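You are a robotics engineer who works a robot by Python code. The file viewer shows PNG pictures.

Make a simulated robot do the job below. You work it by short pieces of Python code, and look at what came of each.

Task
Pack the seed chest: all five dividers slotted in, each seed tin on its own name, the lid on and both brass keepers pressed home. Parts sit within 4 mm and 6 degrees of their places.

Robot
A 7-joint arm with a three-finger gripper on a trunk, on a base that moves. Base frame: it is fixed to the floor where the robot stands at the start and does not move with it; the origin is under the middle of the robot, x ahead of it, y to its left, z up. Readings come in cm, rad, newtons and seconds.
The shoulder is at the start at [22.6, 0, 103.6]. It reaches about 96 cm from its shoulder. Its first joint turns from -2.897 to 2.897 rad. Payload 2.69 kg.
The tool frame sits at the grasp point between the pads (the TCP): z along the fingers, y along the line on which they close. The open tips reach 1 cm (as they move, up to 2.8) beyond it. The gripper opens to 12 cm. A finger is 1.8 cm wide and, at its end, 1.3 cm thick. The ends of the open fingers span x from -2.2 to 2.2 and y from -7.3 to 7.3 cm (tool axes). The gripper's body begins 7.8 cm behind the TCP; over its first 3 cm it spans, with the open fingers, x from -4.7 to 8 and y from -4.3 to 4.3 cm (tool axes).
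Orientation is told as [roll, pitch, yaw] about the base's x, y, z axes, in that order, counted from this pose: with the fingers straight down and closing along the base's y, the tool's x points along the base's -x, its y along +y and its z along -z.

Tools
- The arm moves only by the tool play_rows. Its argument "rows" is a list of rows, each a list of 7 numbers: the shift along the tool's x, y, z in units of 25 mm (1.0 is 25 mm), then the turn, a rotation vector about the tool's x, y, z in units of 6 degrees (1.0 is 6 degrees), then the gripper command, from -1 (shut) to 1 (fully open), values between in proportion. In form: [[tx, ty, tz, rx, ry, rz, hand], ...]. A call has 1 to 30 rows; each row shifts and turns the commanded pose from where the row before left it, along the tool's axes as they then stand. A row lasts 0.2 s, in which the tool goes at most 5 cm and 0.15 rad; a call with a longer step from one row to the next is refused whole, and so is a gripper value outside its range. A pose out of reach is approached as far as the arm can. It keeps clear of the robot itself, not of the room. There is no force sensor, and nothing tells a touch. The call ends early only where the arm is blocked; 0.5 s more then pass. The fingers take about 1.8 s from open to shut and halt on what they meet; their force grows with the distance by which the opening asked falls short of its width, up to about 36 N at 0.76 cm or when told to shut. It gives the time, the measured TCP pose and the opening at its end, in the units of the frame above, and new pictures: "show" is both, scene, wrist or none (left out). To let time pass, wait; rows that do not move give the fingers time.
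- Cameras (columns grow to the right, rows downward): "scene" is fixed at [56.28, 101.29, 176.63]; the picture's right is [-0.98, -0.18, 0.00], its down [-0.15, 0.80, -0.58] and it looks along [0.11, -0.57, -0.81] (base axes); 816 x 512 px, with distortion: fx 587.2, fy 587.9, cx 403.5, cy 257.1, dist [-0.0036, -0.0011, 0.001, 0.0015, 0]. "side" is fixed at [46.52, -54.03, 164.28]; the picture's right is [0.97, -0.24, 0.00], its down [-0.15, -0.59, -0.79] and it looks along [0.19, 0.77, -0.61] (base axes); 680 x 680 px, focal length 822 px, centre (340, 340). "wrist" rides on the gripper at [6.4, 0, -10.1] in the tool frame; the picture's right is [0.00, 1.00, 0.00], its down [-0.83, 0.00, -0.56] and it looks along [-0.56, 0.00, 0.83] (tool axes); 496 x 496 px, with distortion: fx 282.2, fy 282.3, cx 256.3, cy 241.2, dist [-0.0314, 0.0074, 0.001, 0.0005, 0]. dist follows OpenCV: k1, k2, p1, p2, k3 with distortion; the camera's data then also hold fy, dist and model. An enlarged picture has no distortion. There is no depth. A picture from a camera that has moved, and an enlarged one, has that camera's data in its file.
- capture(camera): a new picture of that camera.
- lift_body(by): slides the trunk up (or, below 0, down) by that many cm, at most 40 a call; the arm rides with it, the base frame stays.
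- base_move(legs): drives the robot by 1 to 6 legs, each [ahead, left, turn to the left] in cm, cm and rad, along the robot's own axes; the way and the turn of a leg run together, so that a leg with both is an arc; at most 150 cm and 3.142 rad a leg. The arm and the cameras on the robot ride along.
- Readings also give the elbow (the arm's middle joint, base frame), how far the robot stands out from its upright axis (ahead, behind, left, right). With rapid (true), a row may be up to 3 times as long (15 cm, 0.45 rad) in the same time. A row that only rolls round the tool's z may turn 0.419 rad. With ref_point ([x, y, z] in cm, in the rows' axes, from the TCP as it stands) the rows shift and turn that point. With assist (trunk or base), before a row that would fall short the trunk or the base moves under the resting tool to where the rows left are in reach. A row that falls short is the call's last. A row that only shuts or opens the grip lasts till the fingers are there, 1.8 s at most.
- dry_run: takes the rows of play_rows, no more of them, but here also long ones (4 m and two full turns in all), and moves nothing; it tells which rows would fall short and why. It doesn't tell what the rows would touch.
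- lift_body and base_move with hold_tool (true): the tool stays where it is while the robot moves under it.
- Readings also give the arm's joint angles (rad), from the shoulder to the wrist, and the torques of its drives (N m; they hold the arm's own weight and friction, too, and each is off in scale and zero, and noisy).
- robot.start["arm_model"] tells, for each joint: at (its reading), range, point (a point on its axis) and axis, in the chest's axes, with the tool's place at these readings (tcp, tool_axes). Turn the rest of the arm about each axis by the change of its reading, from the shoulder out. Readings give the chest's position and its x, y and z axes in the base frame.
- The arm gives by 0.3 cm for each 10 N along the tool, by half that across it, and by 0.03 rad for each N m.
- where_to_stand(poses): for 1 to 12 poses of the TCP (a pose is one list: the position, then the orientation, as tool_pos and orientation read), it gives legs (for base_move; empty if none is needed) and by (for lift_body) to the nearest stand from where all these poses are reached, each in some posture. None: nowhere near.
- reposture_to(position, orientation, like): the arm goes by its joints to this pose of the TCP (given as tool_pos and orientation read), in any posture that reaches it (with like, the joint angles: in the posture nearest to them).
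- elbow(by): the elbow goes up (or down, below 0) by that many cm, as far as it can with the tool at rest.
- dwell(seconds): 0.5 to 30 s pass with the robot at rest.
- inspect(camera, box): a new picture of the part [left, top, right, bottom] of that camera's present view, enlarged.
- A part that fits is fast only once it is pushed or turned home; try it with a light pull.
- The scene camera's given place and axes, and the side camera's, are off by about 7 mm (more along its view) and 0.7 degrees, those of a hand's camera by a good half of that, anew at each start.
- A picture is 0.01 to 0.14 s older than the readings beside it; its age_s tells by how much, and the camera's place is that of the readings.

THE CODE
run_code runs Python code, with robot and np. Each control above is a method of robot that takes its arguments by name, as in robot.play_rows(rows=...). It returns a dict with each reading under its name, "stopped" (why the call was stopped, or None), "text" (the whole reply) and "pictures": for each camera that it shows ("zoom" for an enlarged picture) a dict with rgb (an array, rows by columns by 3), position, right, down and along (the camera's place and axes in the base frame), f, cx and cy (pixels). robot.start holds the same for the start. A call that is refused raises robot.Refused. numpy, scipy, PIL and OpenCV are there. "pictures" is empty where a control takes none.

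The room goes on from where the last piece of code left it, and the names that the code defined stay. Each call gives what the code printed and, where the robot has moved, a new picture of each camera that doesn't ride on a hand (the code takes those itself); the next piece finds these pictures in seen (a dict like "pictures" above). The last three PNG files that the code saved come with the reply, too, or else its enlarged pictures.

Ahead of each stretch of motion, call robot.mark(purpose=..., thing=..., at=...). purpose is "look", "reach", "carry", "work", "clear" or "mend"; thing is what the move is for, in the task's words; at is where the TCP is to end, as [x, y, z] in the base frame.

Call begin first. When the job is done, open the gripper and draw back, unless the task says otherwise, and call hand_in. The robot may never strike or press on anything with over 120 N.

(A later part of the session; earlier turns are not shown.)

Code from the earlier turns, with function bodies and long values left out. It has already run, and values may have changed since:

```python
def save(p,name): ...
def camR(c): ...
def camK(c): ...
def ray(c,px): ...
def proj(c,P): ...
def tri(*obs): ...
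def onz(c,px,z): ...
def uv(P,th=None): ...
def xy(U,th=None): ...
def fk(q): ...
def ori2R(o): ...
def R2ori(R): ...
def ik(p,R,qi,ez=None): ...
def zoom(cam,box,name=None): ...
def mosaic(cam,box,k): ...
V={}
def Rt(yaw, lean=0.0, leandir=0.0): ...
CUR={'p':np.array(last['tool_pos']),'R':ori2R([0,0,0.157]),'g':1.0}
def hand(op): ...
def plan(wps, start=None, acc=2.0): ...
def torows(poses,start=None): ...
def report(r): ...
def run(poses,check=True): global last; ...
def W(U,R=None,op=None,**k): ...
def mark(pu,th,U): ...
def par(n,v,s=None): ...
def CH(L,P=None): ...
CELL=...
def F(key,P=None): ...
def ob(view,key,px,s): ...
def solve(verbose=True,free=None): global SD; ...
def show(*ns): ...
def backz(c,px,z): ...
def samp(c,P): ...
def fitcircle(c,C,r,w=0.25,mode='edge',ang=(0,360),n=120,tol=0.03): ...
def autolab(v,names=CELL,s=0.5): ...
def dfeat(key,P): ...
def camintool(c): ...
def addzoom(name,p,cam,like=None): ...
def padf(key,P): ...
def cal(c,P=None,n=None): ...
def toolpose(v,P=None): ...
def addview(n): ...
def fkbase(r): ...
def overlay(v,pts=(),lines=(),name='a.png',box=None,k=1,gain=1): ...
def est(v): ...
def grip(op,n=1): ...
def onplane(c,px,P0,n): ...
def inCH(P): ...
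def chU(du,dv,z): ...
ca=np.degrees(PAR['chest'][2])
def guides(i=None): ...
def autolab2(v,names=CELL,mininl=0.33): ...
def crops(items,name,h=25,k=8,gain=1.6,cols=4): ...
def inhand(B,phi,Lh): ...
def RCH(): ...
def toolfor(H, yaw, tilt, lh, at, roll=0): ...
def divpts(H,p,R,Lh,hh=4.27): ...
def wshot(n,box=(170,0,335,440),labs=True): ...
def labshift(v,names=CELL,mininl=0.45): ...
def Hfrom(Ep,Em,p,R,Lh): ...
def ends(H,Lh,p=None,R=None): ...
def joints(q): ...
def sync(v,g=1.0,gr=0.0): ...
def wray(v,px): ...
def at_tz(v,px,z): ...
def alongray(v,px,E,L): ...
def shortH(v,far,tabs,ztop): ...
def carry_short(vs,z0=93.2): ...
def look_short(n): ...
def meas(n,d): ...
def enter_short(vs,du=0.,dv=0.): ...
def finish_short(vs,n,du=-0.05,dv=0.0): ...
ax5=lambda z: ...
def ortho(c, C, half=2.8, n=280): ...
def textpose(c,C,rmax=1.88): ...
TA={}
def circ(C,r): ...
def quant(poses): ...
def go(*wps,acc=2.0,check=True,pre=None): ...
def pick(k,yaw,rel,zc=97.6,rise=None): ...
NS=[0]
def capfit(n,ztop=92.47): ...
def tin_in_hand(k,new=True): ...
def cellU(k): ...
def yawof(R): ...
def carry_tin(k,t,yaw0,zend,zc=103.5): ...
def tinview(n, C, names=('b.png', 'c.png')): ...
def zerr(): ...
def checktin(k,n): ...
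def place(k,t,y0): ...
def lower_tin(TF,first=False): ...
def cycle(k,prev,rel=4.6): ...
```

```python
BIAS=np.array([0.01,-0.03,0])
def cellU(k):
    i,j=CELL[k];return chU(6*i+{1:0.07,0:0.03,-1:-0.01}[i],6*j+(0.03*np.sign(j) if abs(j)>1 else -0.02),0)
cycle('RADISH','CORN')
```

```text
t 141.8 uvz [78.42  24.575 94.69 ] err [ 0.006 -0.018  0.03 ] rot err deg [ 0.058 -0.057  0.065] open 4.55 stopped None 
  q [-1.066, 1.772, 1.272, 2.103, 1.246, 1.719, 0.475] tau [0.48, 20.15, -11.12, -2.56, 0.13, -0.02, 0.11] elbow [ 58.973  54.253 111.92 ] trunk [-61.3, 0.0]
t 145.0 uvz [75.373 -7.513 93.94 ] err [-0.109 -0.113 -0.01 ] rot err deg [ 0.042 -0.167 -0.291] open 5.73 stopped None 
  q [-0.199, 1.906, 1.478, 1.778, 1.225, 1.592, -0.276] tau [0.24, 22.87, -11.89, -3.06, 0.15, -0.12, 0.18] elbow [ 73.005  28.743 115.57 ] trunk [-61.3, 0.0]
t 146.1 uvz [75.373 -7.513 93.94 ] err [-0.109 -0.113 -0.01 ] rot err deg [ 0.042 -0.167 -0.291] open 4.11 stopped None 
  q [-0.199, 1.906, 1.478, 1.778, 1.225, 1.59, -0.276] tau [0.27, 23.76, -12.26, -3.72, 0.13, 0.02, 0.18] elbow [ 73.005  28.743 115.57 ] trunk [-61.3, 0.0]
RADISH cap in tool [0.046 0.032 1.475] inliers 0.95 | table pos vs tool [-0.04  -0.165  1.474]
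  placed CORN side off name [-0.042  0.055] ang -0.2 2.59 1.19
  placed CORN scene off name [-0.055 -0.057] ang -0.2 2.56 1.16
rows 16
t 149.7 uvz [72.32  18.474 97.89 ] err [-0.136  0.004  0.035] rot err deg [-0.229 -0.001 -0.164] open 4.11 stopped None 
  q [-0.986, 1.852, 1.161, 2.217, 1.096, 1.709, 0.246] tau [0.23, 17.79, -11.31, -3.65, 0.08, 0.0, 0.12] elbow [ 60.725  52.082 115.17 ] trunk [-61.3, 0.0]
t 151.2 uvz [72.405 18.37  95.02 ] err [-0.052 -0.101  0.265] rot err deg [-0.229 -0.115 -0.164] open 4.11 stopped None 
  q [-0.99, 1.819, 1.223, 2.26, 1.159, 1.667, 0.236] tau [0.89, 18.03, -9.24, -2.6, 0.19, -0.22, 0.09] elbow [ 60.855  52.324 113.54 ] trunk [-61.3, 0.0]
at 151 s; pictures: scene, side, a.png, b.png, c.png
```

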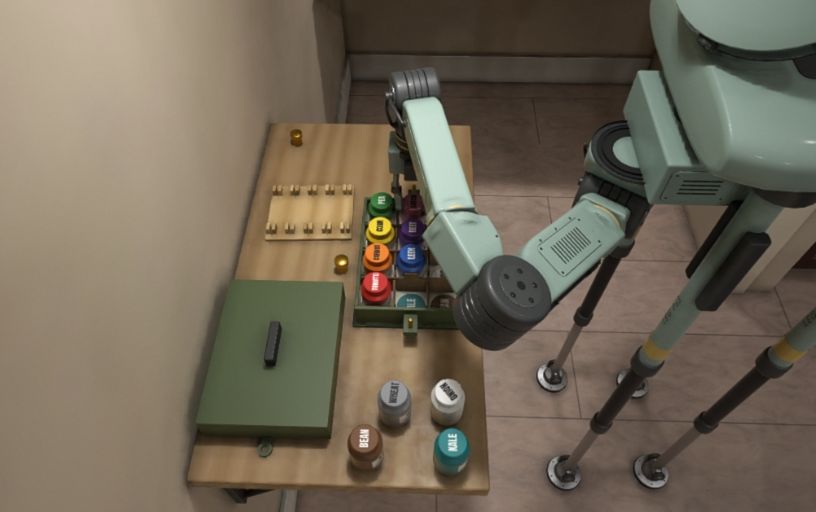

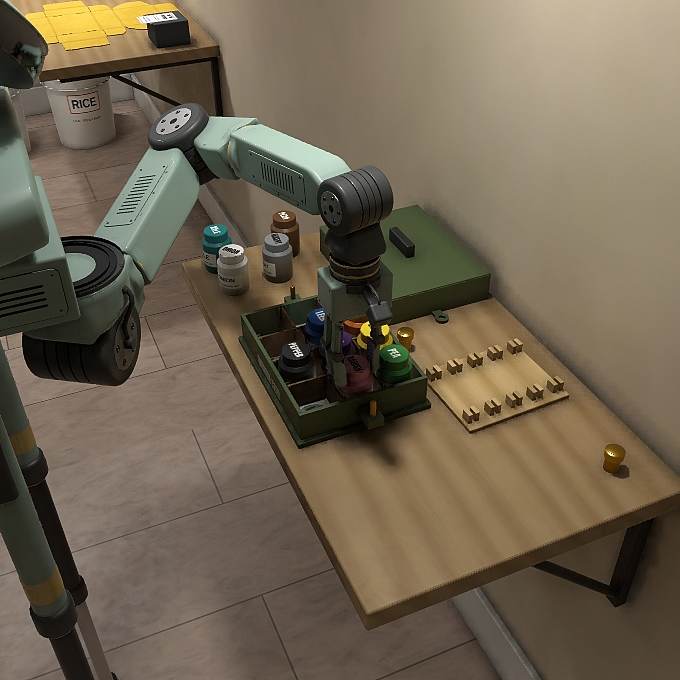

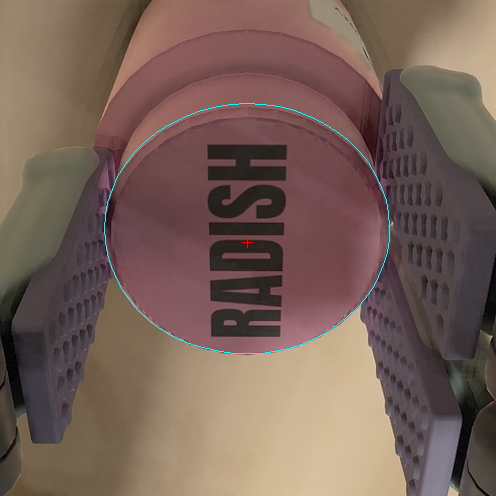

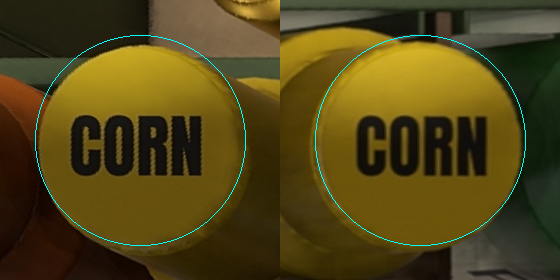

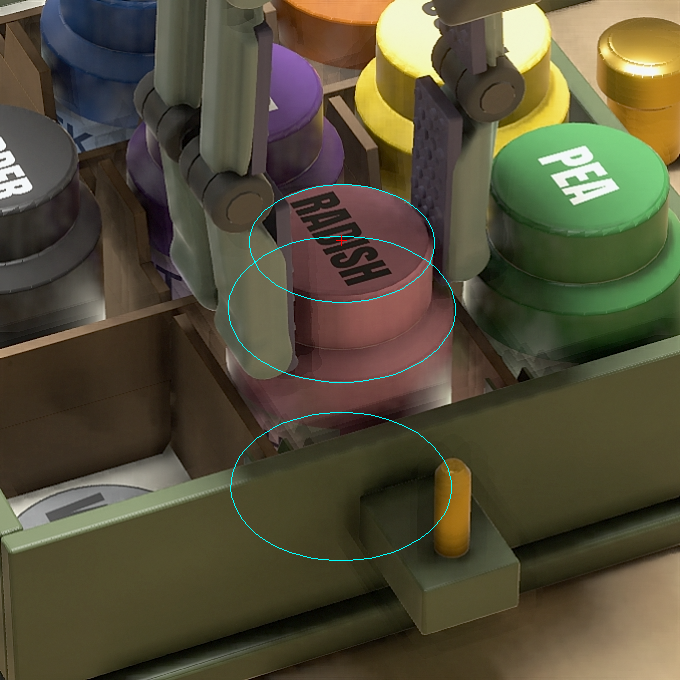

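```python
cycle('WHEAT','RADISH')
```

```text
t 151.7 uvz [72.278 18.461 94.78 ] err [-0.179 -0.01   0.025] rot err deg [-0.114 -0.115 -0.164] open 4.57 stopped None 
  q [-0.99, 1.817, 1.229, 2.262, 1.162, 1.663, 0.234] tau [0.21, 18.3, -10.64, -3.02, 0.04, 0.01, 0.08] elbow [ 61.148  52.258 113.13 ] trunk [-61.3, 0.0]
t 155.0 uvz [74.538 55.746 94.06 ] err [ 0.058 -0.021  0.11 ] rot err deg [0.129 0.161 0.223] open 5.78 stopped None 
  q [-1.662, 1.758, 1.353, 1.861, 1.33, 1.726, 1.421] tau [0.31, 23.01, -12.58, -2.05, 0.07, -0.03, 0.13] elbow [ 39.259  60.635 111.25 ] trunk [-61.3, 0.0]
t 156.2 uvz [74.53  55.757 94.07 ] err [ 0.05  -0.009  0.12 ] rot err deg [ 0.244  0.15  -0.35 ] open 4.14 stopped None 
  q [-1.662, 1.758, 1.351, 1.861, 1.33, 1.728, 1.429] tau [0.12, 23.45, -12.46, -2.04, 0.11, 0.04, 0.1] elbow [ 39.259  60.635 111.25 ] trunk [-61.3, 0.0]
WHEAT cap in tool [ 0.038 -0.011  1.534] inliers 0.83 | table pos vs tool [0.014 0.06  1.542]
  placed RADISH side off name [-0.007  0.026] ang -0.2 3.23 1.09
  placed RADISH scene off name [-0.039 -0.086] ang -0.2 3.2 1.07
rows 19
t 160.3 uvz [66.506 18.393 97.74 ] err [ 0.089 -0.053 -0.174] rot err deg [ 0.    -0.057  0.008] open 4.14 stopped None 
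  q [-1.086, 1.923, 1.087, 2.384, 0.984, 1.621, 0.166] tau [0.4, 16.05, -9.57, -4.55, 0.14, -0.04, 0.06] elbow [ 57.407  53.184 117.65 ] trunk [-61.3, 0.0]
t 161.6 uvz [66.425 18.456 94.99 ] err [0.008 0.01  0.176] rot err deg [ 0.    -0.057  0.008] open 4.14 stopped None 
  q [-1.08, 1.901, 1.161, 2.428, 1.051, 1.576, 0.148] tau [0.57, 14.96, -7.35, -3.38, 0.14, 0.01, 0.13] elbow [ 58.008  53.403 116.95 ] trunk [-61.3, 0.0]
at 162 s; pictures: scene, side, a.png, b.png, c.png
```

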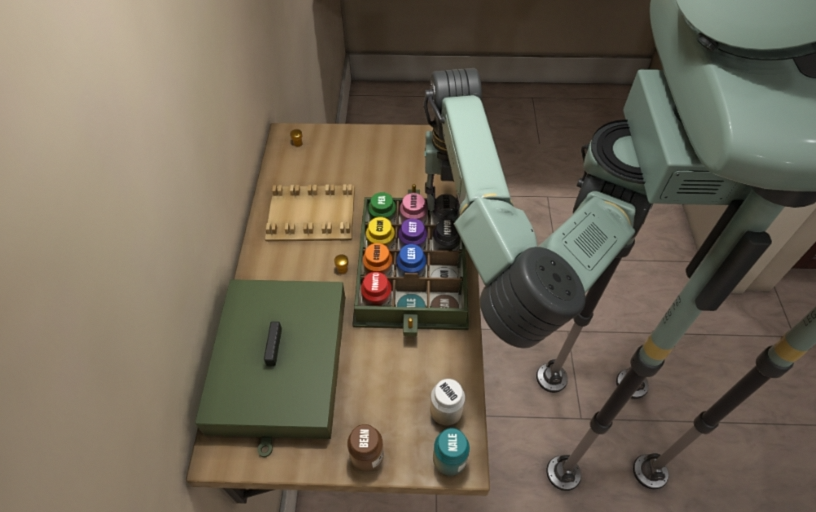

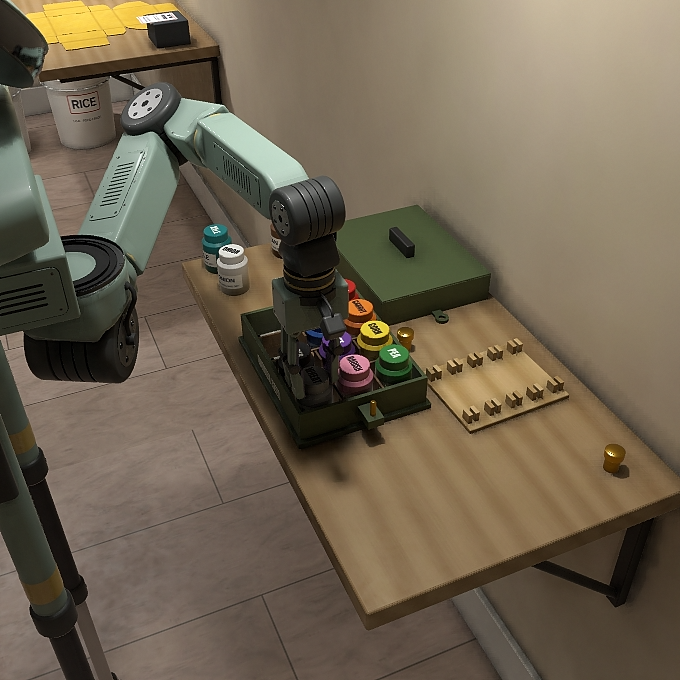

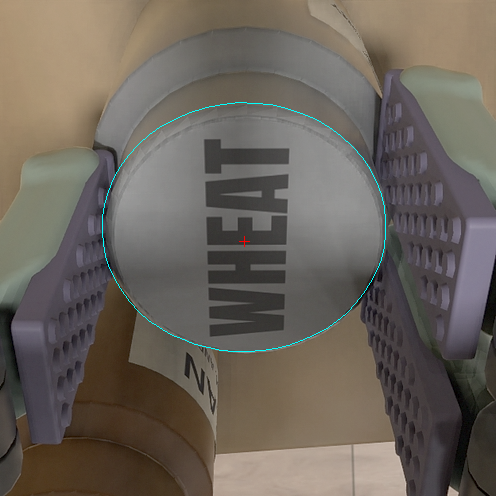

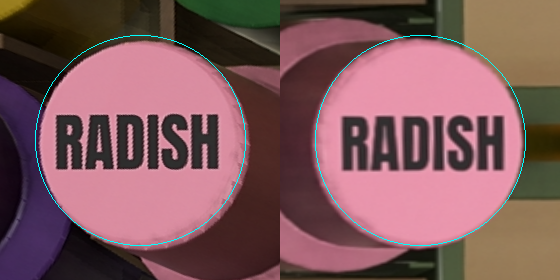

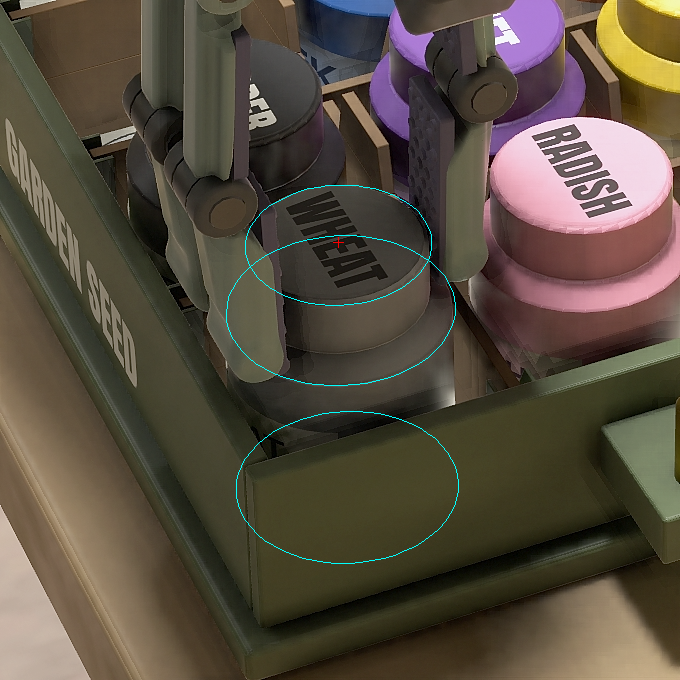

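```python
cycle('ONION','WHEAT')
```

```text
t 162.2 uvz [66.366 18.405 94.93 ] err [-0.05  -0.041  0.116] rot err deg [0.114 0.115 0.123] open 4.54 stopped None 
  q [-1.08, 1.901, 1.164, 2.426, 1.052, 1.574, 0.148] tau [-0.19, 15.28, -9.52, -3.77, 0.12, -0.1, 0.12] elbow [ 57.814  53.454 116.09 ] trunk [-61.3, 0.0]
t 165.5 uvz [66.413 55.2   94.03 ] err [ 0.162 -0.087  0.08 ] rot err deg [ 0.056 -0.25  -0.332] open 5.75 stopped None 
  q [-1.908, 1.782, 1.307, 2.073, 1.258, 1.689, 0.677] tau [-0.03, 20.36, -11.92, -2.52, 0.11, -0.01, 0.06] elbow [ 30.641  59.601 112.01 ] trunk [-61.3, 0.0]
t 166.7 uvz [66.401 55.192 94.05 ] err [ 0.151 -0.096  0.1  ] rot err deg [ 0.056 -0.25  -0.332] open 4.12 stopped None 
  q [-1.908, 1.782, 1.307, 2.073, 1.258, 1.689, 0.677] tau [0.7, 20.8, -11.36, -2.85, 0.09, 0.02, 0.09] elbow [ 30.796  59.303 112.08 ] trunk [-61.3, 0.0]
ONION cap in tool [-0.104  0.024  1.562] inliers 0.98 | table pos vs tool [-0.196  0.098  1.573]
  placed WHEAT side off name [-0.047 -0.013] ang 0.7 3.31 1.16
  placed WHEAT scene off name [-0.094 -0.107] ang 0.8 3.28 1.15
rows 16
t 170.3 uvz [66.626 30.27  97.95 ] err [ 0.253 -0.037  0.008] rot err deg [-0.056 -0.229  0.008] open 4.12 stopped None 
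  q [-1.503, 1.894, 1.065, 2.388, 0.986, 1.649, 0.574] tau [0.38, 16.78, -9.21, -4.75, 0.07, -0.03, 0.12] elbow [ 44.394  59.052 116.68 ] trunk [-61.3, 0.0]
t 171.6 uvz [66.387 30.045 95.   ] err [ 0.015 -0.263  0.158] rot err deg [-0.056 -0.229  0.008] open 4.12 stopped None 
  q [-1.501, 1.866, 1.141, 2.436, 1.059, 1.606, 0.559] tau [-0.03, 15.19, -8.48, -3.79, -0.04, -0.03, 0.14] elbow [ 44.863  59.008 115.32 ] trunk [-61.3, 0.0]
at 172 s; pictures: scene, side, a.png, b.png, c.png
```

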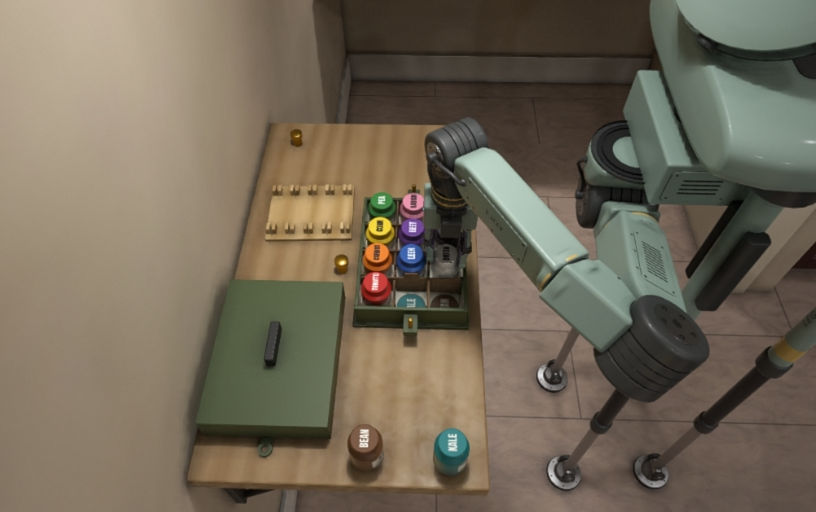

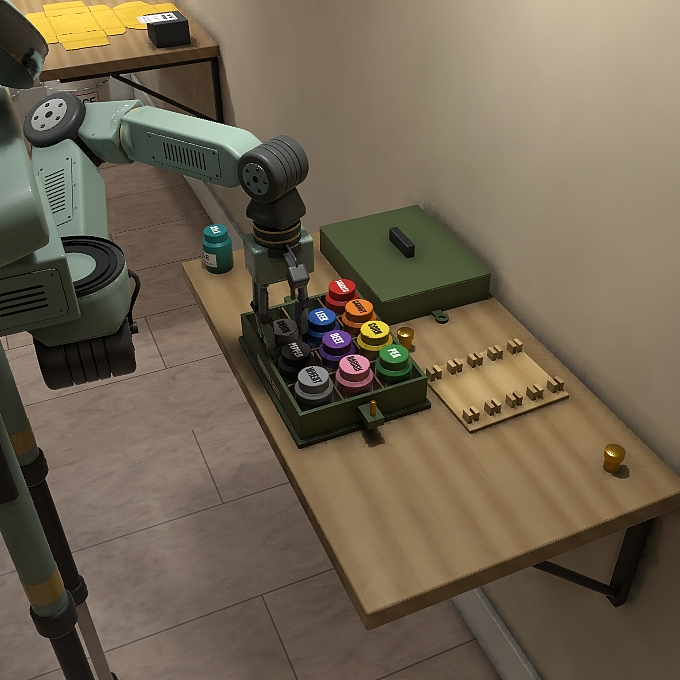

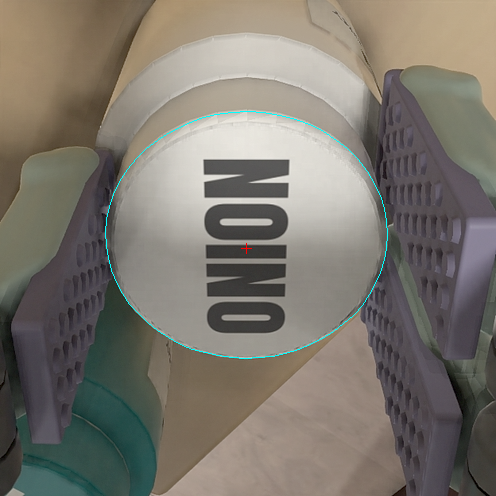

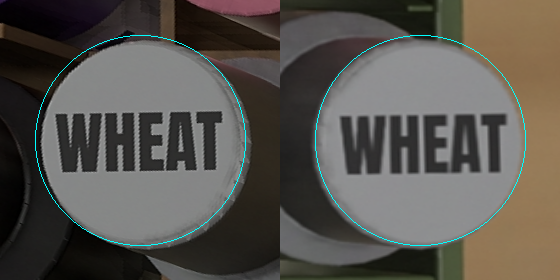

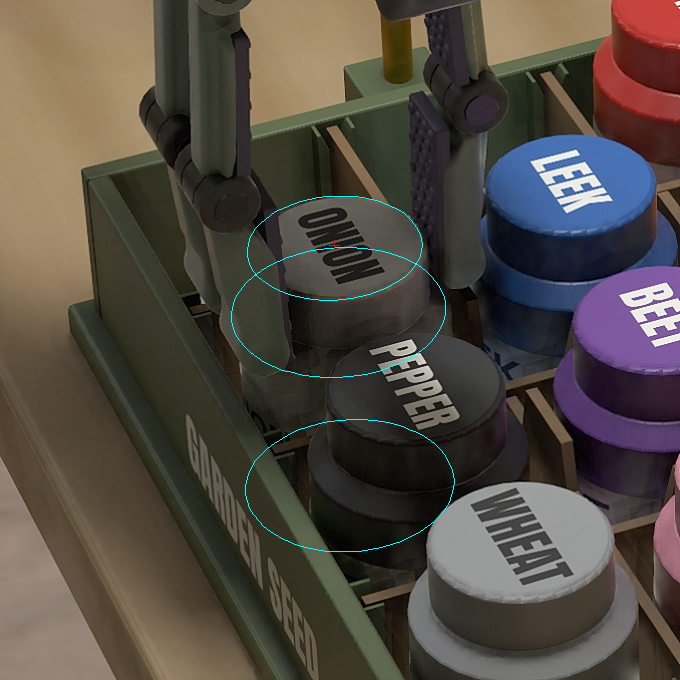

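```python
BIAS=np.array([0.06,-0.08,0]);cycle('KALE','ONION')
```

```text
t 172.2 uvz [66.454 30.145 94.88 ] err [ 0.082 -0.162  0.038] rot err deg [-0.056 -0.229  0.008] open 4.54 stopped None 
  q [-1.501, 1.864, 1.143, 2.438, 1.059, 1.604, 0.559] tau [0.21, 15.73, -9.38, -4.19, 0.11, 0.01, 0.13] elbow [ 44.621  59.138 115.09 ] trunk [-61.3, 0.0]
t 175.4 uvz [65.887 62.877 93.91 ] err [ 0.132 -0.136 -0.04 ] rot err deg [-0.115  0.057 -0.143] open 5.74 stopped None 
  q [-1.92, 1.773, 1.36, 1.881, 1.311, 1.705, 1.569] tau [-0.58, 22.2, -11.94, -2.4, 0.2, -0.05, 0.21] elbow [ 30.299  59.361 111.71 ] trunk [-61.3, 0.0]
t 176.5 uvz [65.869 62.89  93.9  ] err [ 0.114 -0.123 -0.05 ] rot err deg [-0.115  0.057 -0.086] open 4.14 stopped None 
  q [-1.92, 1.773, 1.36, 1.881, 1.311, 1.705, 1.569] tau [0.68, 23.2, -12.83, -2.34, 0.17, 0.02, 0.19] elbow [ 30.299  59.361 111.71 ] trunk [-61.3, 0.0]
KALE cap in tool [-0.072  0.024  1.432] inliers 1.0 | table pos vs tool [-0.084  0.092  1.45 ]
  placed ONION side off name [ 0.098 -0.09 ] ang 0.2 2.93 1.19
  placed ONION scene off name [ 0.055 -0.18 ] ang 0.2 2.91 1.18
rows 16
t 180.2 uvz [72.582 36.424 97.84 ] err [ 0.242 -0.046  0.028] rot err deg [-0.115  0.057 -0.221] open 4.14 stopped None 
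  q [-1.497, 1.864, 1.185, 2.182, 1.107, 1.698, 0.796] tau [-0.15, 17.87, -11.14, -3.74, 0.12, 0.08, 0.17] elbow [ 44.979  58.909 115.23 ] trunk [-61.3, 0.0]
t 181.3 uvz [72.549 36.601 94.86 ] err [0.209 0.131 0.148] rot err deg [-0.115  0.057 -0.164] open 4.14 stopped None 
  q [-1.499, 1.831, 1.248, 2.225, 1.168, 1.658, 0.784] tau [0.93, 18.4, -10.37, -3.25, 0.04, -0.22, 0.1] elbow [ 44.737  59.362 114.02 ] trunk [-61.3, 0.0]
at 181 s; pictures: scene, side, a.png, b.png, c.png
```

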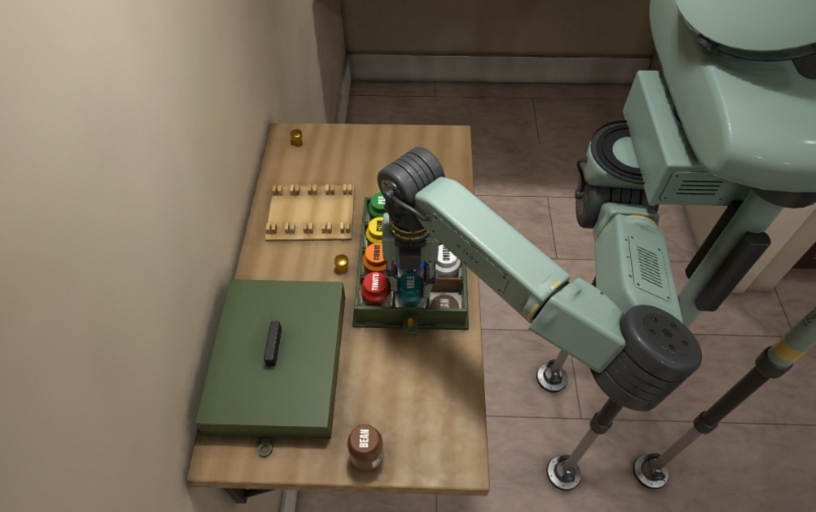

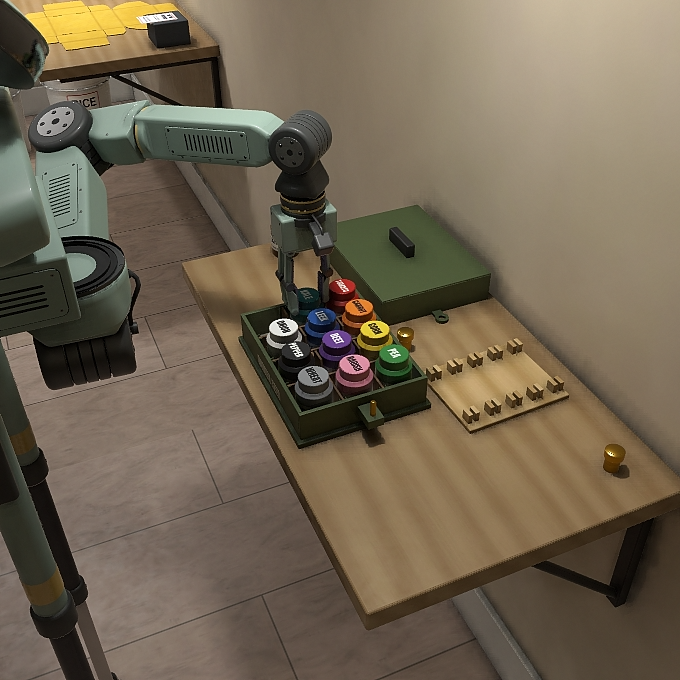

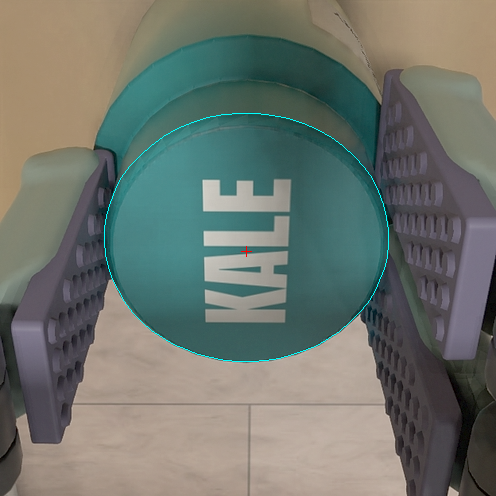

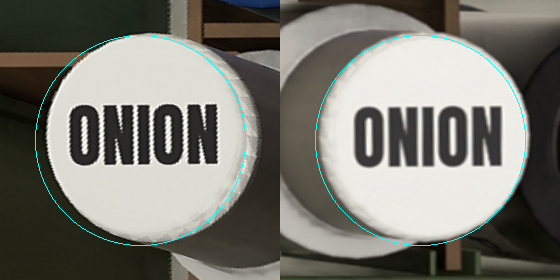

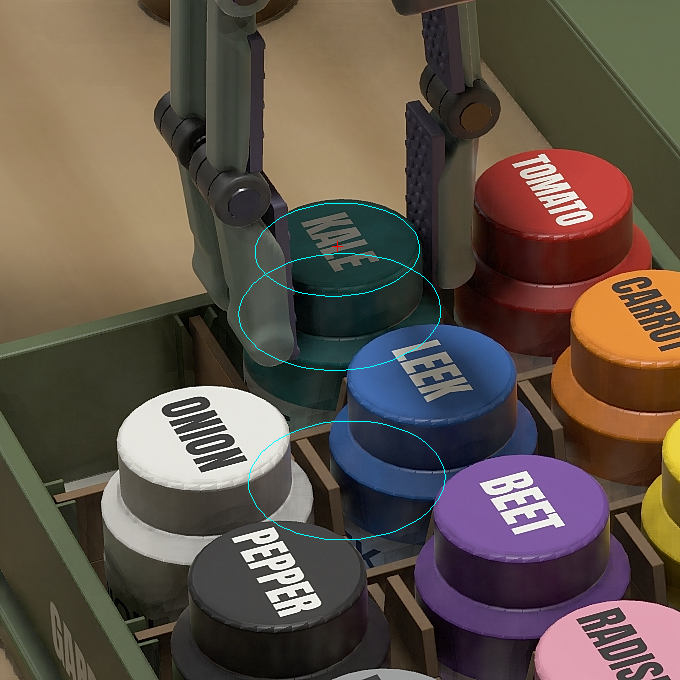

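```python
BIAS=np.array([0.08,-0.04,0]);cycle('BEAN','KALE',rel=4.55)
V['d_lid']=mosaic('side',[310,195,500,335],6);V['s_lid2']=mosaic('scene',[190,270,355,465],6)
```

```text
t 181.9 uvz [72.544 36.572 94.85 ] err [0.205 0.102 0.138] rot err deg [-0.057  0.057 -0.164] open 4.59 stopped None 
  q [-1.499, 1.831, 1.248, 2.225, 1.168, 1.658, 0.782] tau [0.29, 18.26, -11.19, -3.43, 0.09, -0.02, 0.11] elbow [ 45.006  59.462 113.67 ] trunk [-61.3, 0.0]
t 184.6 uvz [78.549 62.785 94.01 ] err [ 0.131 -0.018  0.06 ] rot err deg [ 0.172  0.002 -0.213] open 5.76 stopped None 
  q [-1.56, 1.773, 1.419, 1.564, 1.37, 1.721, 1.527] tau [-0.04, 27.23, -12.8, -1.84, 0.07, 0.02, 0.05] elbow [ 43.177  60.318 111.35 ] trunk [-61.3, 0.0]
t 185.8 uvz [78.539 62.787 94.01 ] err [ 0.121 -0.016  0.06 ] rot err deg [ 0.172  0.002 -0.213] open 4.11 stopped None 
  q [-1.562, 1.773, 1.419, 1.564, 1.37, 1.721, 1.527] tau [0.27, 27.23, -12.63, -1.84, 0.07, -0.05, 0.09] elbow [ 43.177  60.318 111.35 ] trunk [-61.3, 0.0]
BEAN cap in tool [0.085 0.026 1.535] inliers 1.0 | table pos vs tool [0.047 0.085 1.543]
  placed KALE side off name [0.124 0.098] ang -0.2 2.42 1.22
  placed KALE scene off name [0.111 0.005] ang -0.2 2.41 1.22
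rows 17
t 189.5 uvz [66.302 36.538 97.8  ] err [ 0.023 -0.023 -0.115] rot err deg [ 0.115 -0.057 -0.107] open 4.11 stopped None 
  q [-1.676, 1.873, 1.094, 2.349, 1.023, 1.674, 0.792] tau [0.41, 17.17, -9.52, -4.56, 0.13, -0.05, 0.14] elbow [ 38.741  59.35  115.95 ] trunk [-61.3, 0.0]
t 190.7 uvz [66.242 36.477 94.97 ] err [-0.037 -0.085  0.155] rot err deg [ 0.115 -0.114 -0.107] open 4.11 stopped None 
  q [-1.672, 1.843, 1.166, 2.393, 1.093, 1.632, 0.777] tau [0.8, 15.58, -5.98, -2.29, -0.17, -0.55, 0.08] elbow [ 38.982  59.849 114.44 ] trunk [-61.3, 0.0]
at 191 s; pictures: scene, side, a.png, b.png, c.png
```

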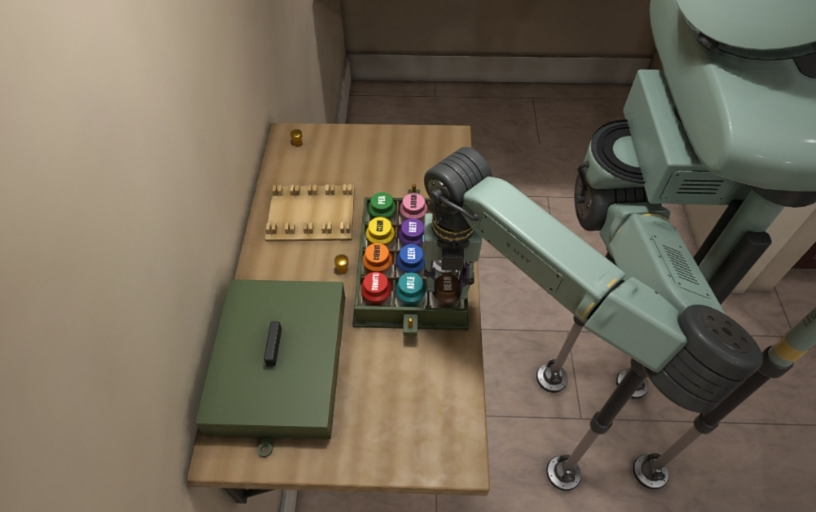

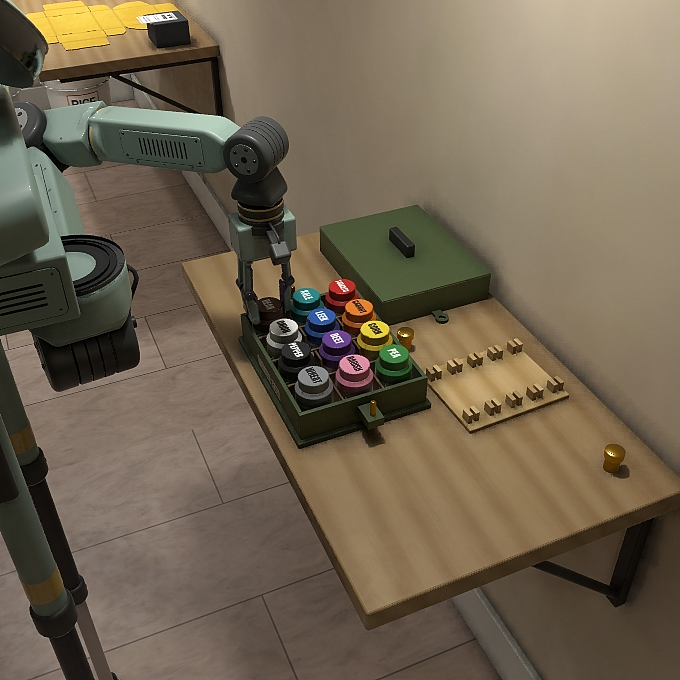

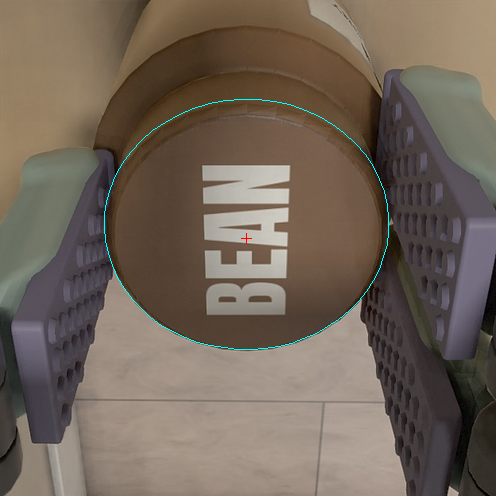

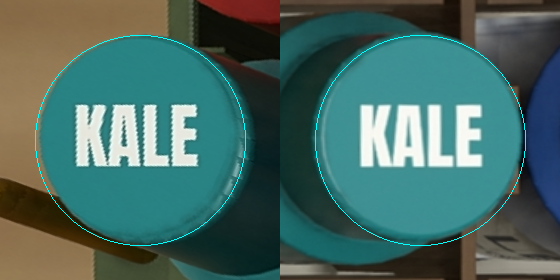

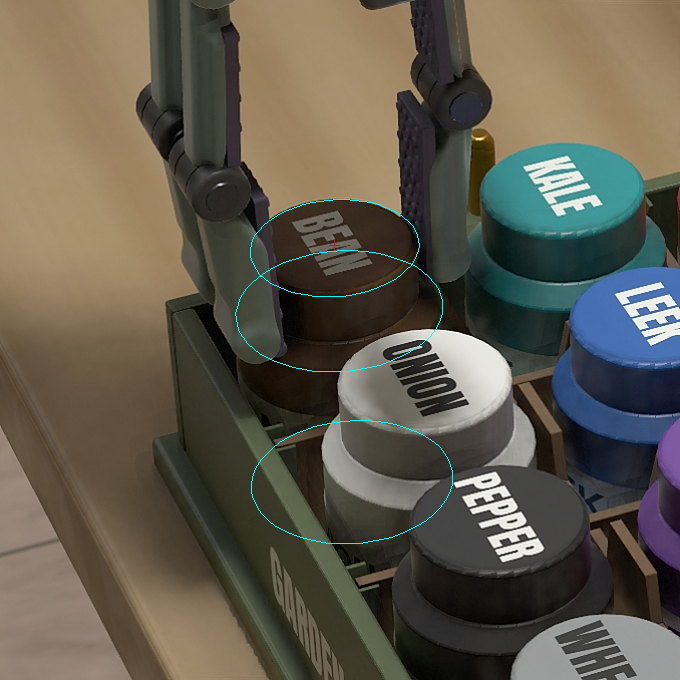

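```python
overlay('d_lid',name='a.png',gain=1.4);overlay('s_lid2',name='b.png',gain=1.2);print(V['d_lid']['rgb'].shape,V['s_lid2']['rgb'].shape)
```

```text
(836, 1137, 3) (1161, 990, 3)
at 191 s; pictures: a.png, b.png
```

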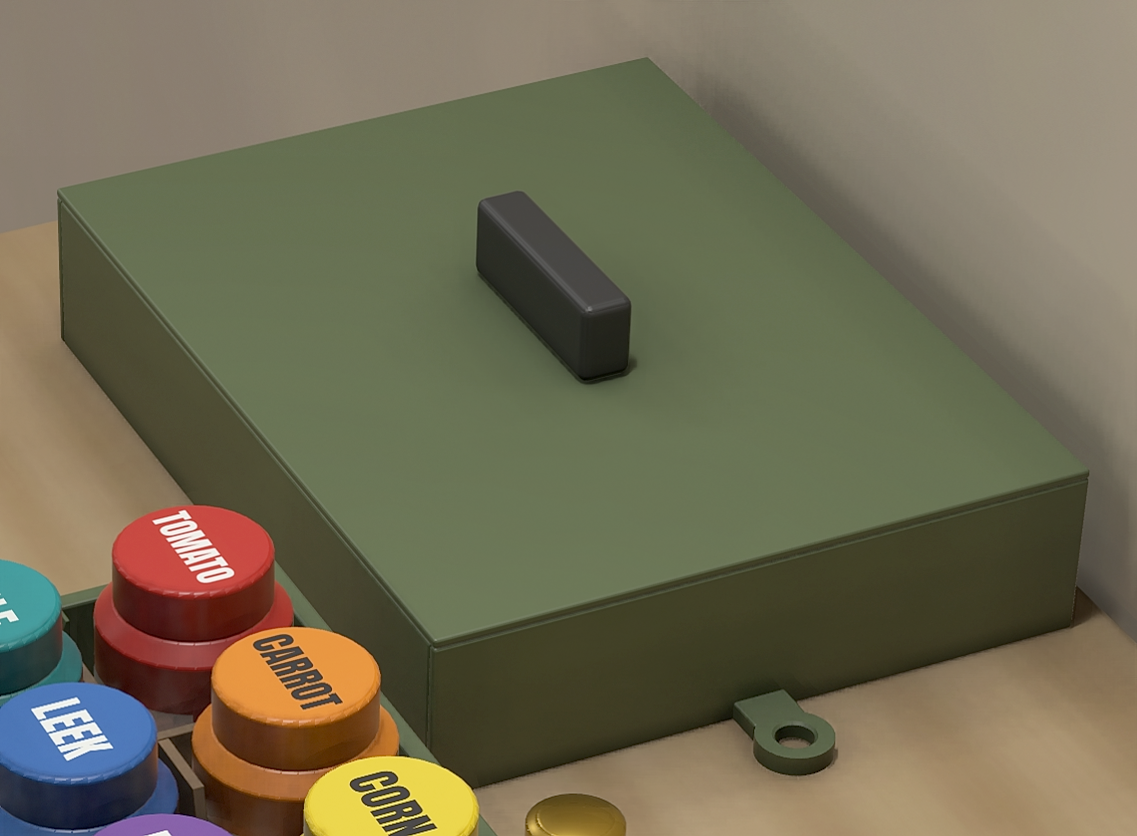

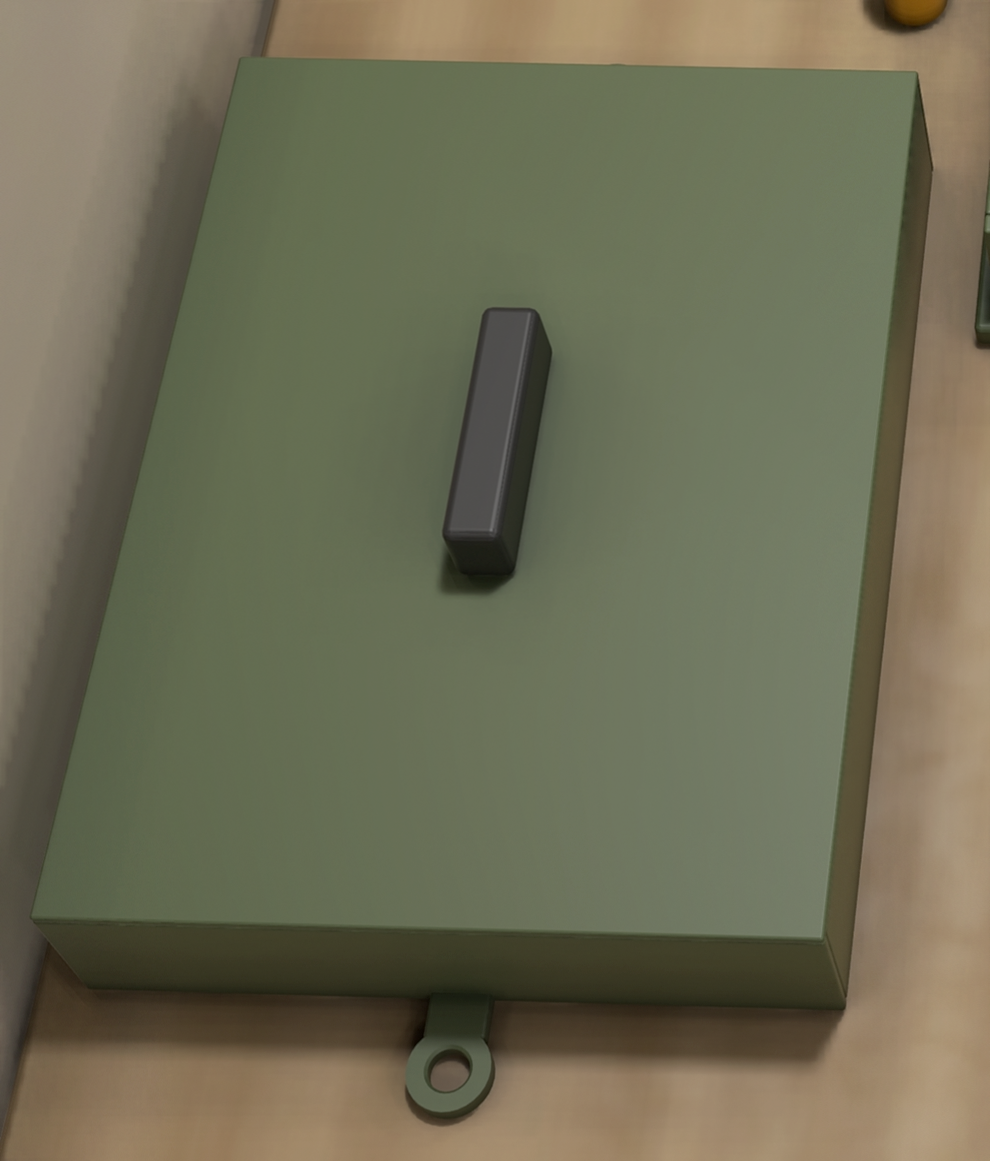

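```python
cd,cs=cal('d_lid'),cal('s_lid2');LP={}
for n,a,b in[('--',(433,641),(918,71)),('+-',(1089,471),(239,57)),('-+',(58,189),(824,938)),('++',(648,57),(31,917)),('b-+',(62,339),(846,1009)),('h--',(583,310),(538,308)),('h+-',(632,299),(483,308)),('h-+',(477,200),(501,537)),('h++',(523,190),(443,536))]:
    P,e=tri((cd,a),(cs,b));LP[n]=uv(P);print(n,uv(P),round(e,3))
Cn=np.mean([LP[k] for k in('--','+-','-+','++')],0);ev=(LP['-+']+LP['++']-LP['--']-LP['+-'])/2;eu=(LP['+-']+LP['++']-LP['--']-LP['-+'])/2
print('centre',Cn,'len',np.linalg.norm(ev),np.linalg.norm(eu),'yaw',np.degrees(np.arctan2(-ev[0],ev[1])),np.degrees(np.arctan2(eu[1],eu[0])),'handle',np.mean([LP[k] for k in('h--','h+-','h-+','h++')],0))
for z in(85.3,85.4,85.5,85.6):
    print(z,'eye -v',uv(onz(cd,(795.5,735),z))-Cn,'eye +v',uv(onz(cs,(448,1071),z))-Cn)
C,r_,inl=fitcircle(cs,onz(cs,(448,1071),85.4),0.6,w=0.15);print('hole',uv(C),r_,inl);C,r_,inl=fitcircle(cs,onz(cs,(448,1071),85.4),1.2,w=0.2);print('ring',uv(C),r_,inl)
# lug and pin
cd,cs=cal('d_chest'),cal('s_chest')
print('lug top corner',*[inCH(tri((cd,a),(cs,b))[0]) for a,b in[((946,1069),(408,117)),((864,1091),(479,118))]])
print('pin base',inCH(onplane(cd,(891,1050),CH([0,-15,0]),xy([0,1,0]))),'pin width',np.linalg.norm(onplane(cs,(408,925),CH([0,15,0]),xy([0,1,0]))-onplane(cs,(437,925),CH([0,15,0]),xy([0,1,0]))))
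# keepers
for n,a,b in[('k1',(528,207),(608,927)),('k2',(1574,798),(337,170))]:
    P,e=tri((cal('d_all'),a),(cal('s_rack'),b));print(n,uv(P),e)
overlay('d_lid',name='a.png',gain=1.6,box=(700,660,880,800),k=5)
overlay('d_all',name='b.png',gain=1.3,box=(1490,750,1660,940),k=4)
overlay('d_chest',name='c.png',gain=1.8,box=(790,940,990,1140),k=4)
```

```text
-- [84.369 34.493 90.122] 0.018
+- [104.391  34.589  90.1  ] 0.068
-+ [84.318 60.443 90.103] 0.006
++ [104.295  60.537  90.119] 0.039
b-+ [84.326 60.467 84.845] 0.006
h-- [93.588 44.138 92.611] 0.055
h+- [95.114 44.155 92.576] 0.038
h-+ [93.555 50.912 92.549] 0.002
h++ [95.063 50.926 92.528] 0.021
centre [94.343 47.515 90.111] len 25.949727731437115 19.99949161909745 yaw 0.1623036371714042 0.2714197884985022 handle [94.33  47.533 92.566]
85.3 eye -v [  0.146 -14.838  -4.811] eye +v [ 0.051 15.029 -4.811]
85.4 eye -v [  0.073 -14.957  -4.711] eye +v [ 0.025 15.061 -4.711]
85.5 eye -v [  0.    -15.075  -4.611] eye +v [ 0.    15.092 -4.611]
85.6 eye -v [ -0.073 -15.193  -4.511] eye +v [-0.025 15.123 -4.511]
hole [94.361 62.576 85.4  ] 0.5637988754381905 0.7666666666666667
ring [94.387 62.513 85.4  ] 1.1107725292649016 0.5166666666666667
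lug top corner [  1.157 -16.146   2.964] [ -1.222 -16.09    3.03 ]
pin base [  0.054 -15.      3.095] pin width 0.8113422875582126
k1 [85.482 28.355 88.101] 0.012949053986182802
k2 [98.617 -5.231 88.123] 0.027714008147849342
at 191 s; pictures: a.png, b.png, c.png
```

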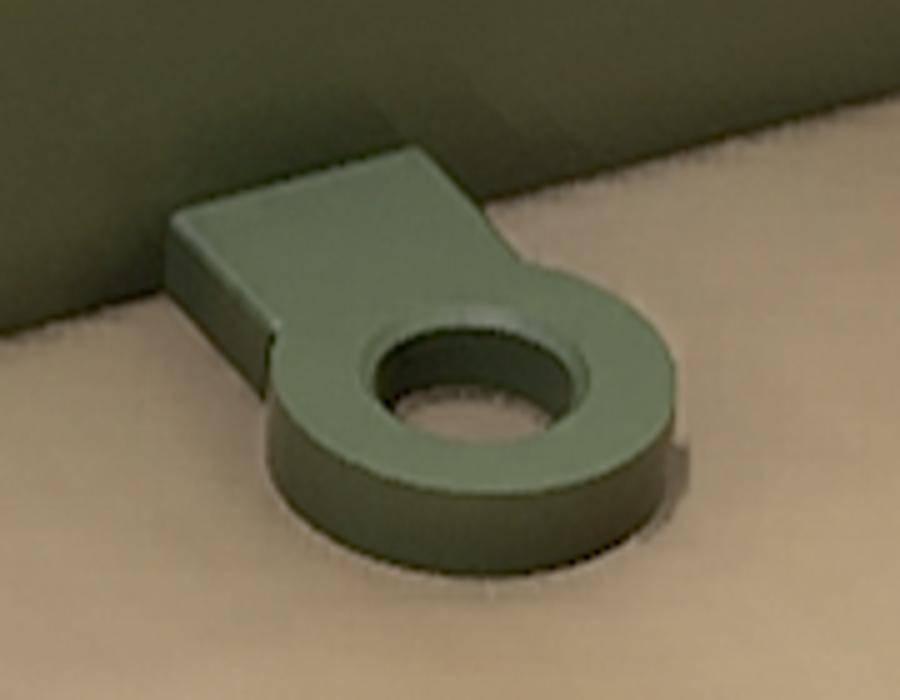

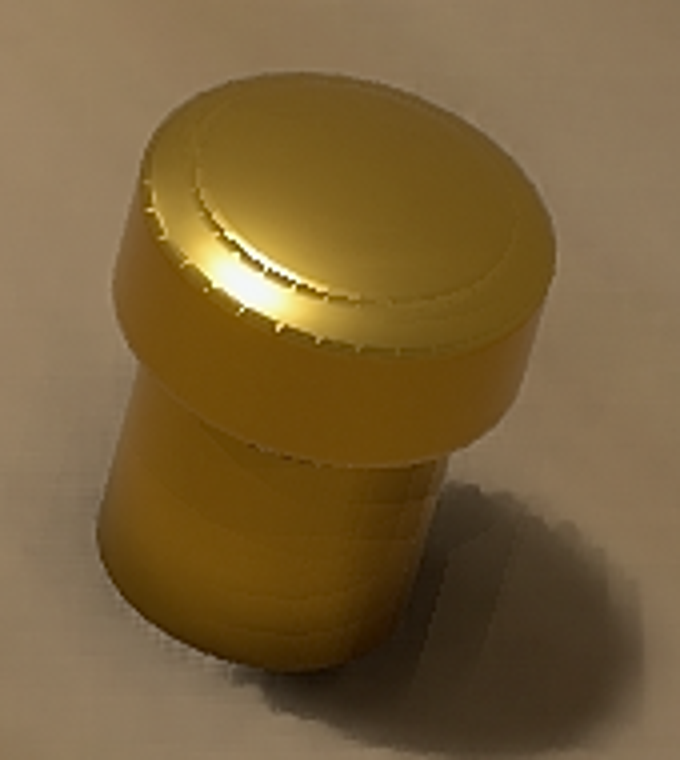

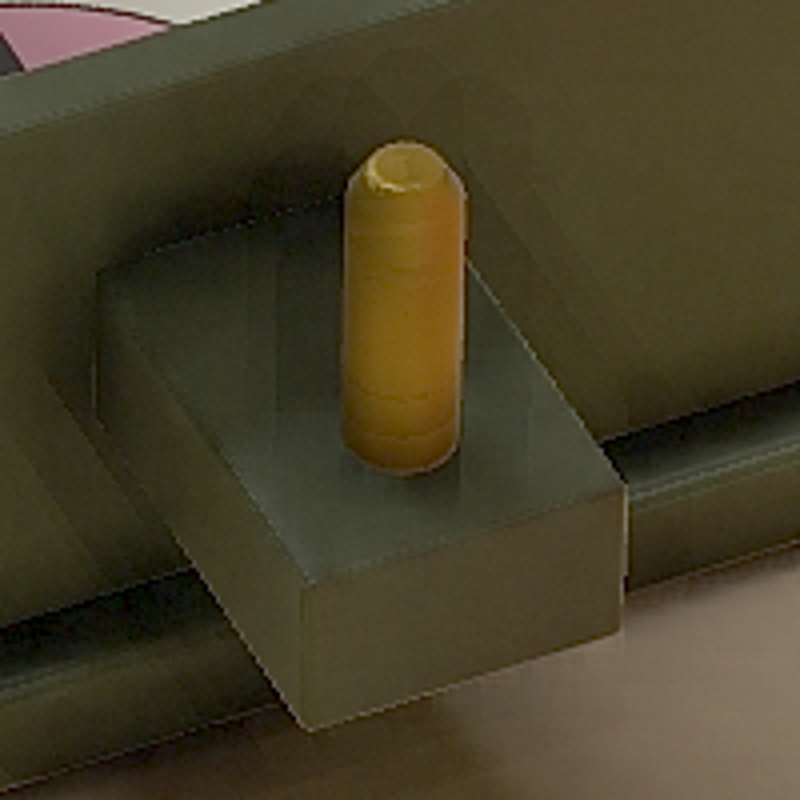

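```python
U=uv(CUR['p']);mark('clear','BEAN tin',[U[0],U[1],97.6]);grip(4.6)
LC=np.array([94.335,47.52,0]);T=LC-np.array([0.07,-0.06,0]);mark('reach','lid',T+[0,0,93.25])
go(W((U[0],U[1],97.6),v=3,r=0.8),W(T+[0,0,97.4],Rt(90.2),op=3.2,r=1.5),W(T+[0,0,93.25],v=1.3))
grip(0)
wshot('wl',box=(170,140,340,440),labs=False);overlay('wl',[xy(LP[k]) for k in LP],name='a.png',gain=1.4)
V['d_tins']=mosaic('side',[240,265,420,415],6);V['s_tins']=mosaic('scene',[350,185,475,315],6)
overlay('d_tins',[F(('lab',k))+[0,0,7.6] for k in CELL],name='b.png',gain=1.2)
for k in CELL:
    c=cal('d_tins');P,ang,w,h=textpose(c,F(('lab',k))+[0,0,7.6]);print(k,(inCH(P)[:2]-6*np.array(CELL[k])),round(ang-ca,1),round(w,2),round(h,2))
```

```text
t 191.5 uvz [66.223 36.55  94.72 ] err [-0.056 -0.011 -0.095] rot err deg [ 0.115 -0.057 -0.107] open 4.54 stopped None 
  q [-1.67, 1.841, 1.176, 2.396, 1.1, 1.627, 0.773] tau [-0.1, 16.1, -9.94, -3.95, 0.21, -0.07, 0.1] elbow [ 39.091  59.831 114.74 ] trunk [-61.3, 0.0]
t 194.6 uvz [94.345 47.324 93.41 ] err [ 0.08  -0.256  0.16 ] rot err deg [ 0.115 -0.114 -0.078] open 3.25 stopped None 
  q [-1.065, 1.812, 1.518, 1.333, 1.351, 1.676, 1.283] tau [0.12, 29.59, -12.07, -2.4, 0.19, -0.1, 0.07] elbow [ 58.891  54.377 112.35 ] trunk [-61.3, 0.0]
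t 195.5 uvz [94.325 47.327 93.39 ] err [ 0.06  -0.253  0.14 ] rot err deg [ 0.115 -0.114 -0.078] open 1.61 stopped None 
  q [-1.066, 1.812, 1.518, 1.333, 1.351, 1.676, 1.283] tau [1.15, 30.74, -12.03, -2.59, 0.1, 0.12, 0.16] elbow [ 58.891  54.377 112.35 ] trunk [-61.3, 0.0]
est err vs cmd [ 0.135 -0.226  0.092] [ 0.032 -0.049 -0.092]
PEA [-0.07  -0.187] -0.2 1.86 1.22
RADISH [-0.031 -0.038] -0.2 3.21 1.07
WHEAT [-0.066 -0.076] 0.7 3.3 1.15
CORN [-0.069 -0.006] -0.2 2.58 1.18
BEET [0.013 0.094] -0.2 2.33 1.21
PEPPER [-0.231  0.051] -0.2 3.26 1.05
CARROT [ 0.131 -0.094] -0.2 3.28 1.03
LEEK [ 0.131 -0.038] -0.2 2.34 1.23
ONION [-0.212  0.312] -28.2 3.65 3.33
TOMATO [0.019 0.056] -0.2 3.33 0.98
KALE [0.094 0.025] -0.2 2.41 1.22
BEAN [-0.071  0.04 ] 0.3 2.55 1.23
at 196 s; pictures: scene, side, a.png, b.png
```

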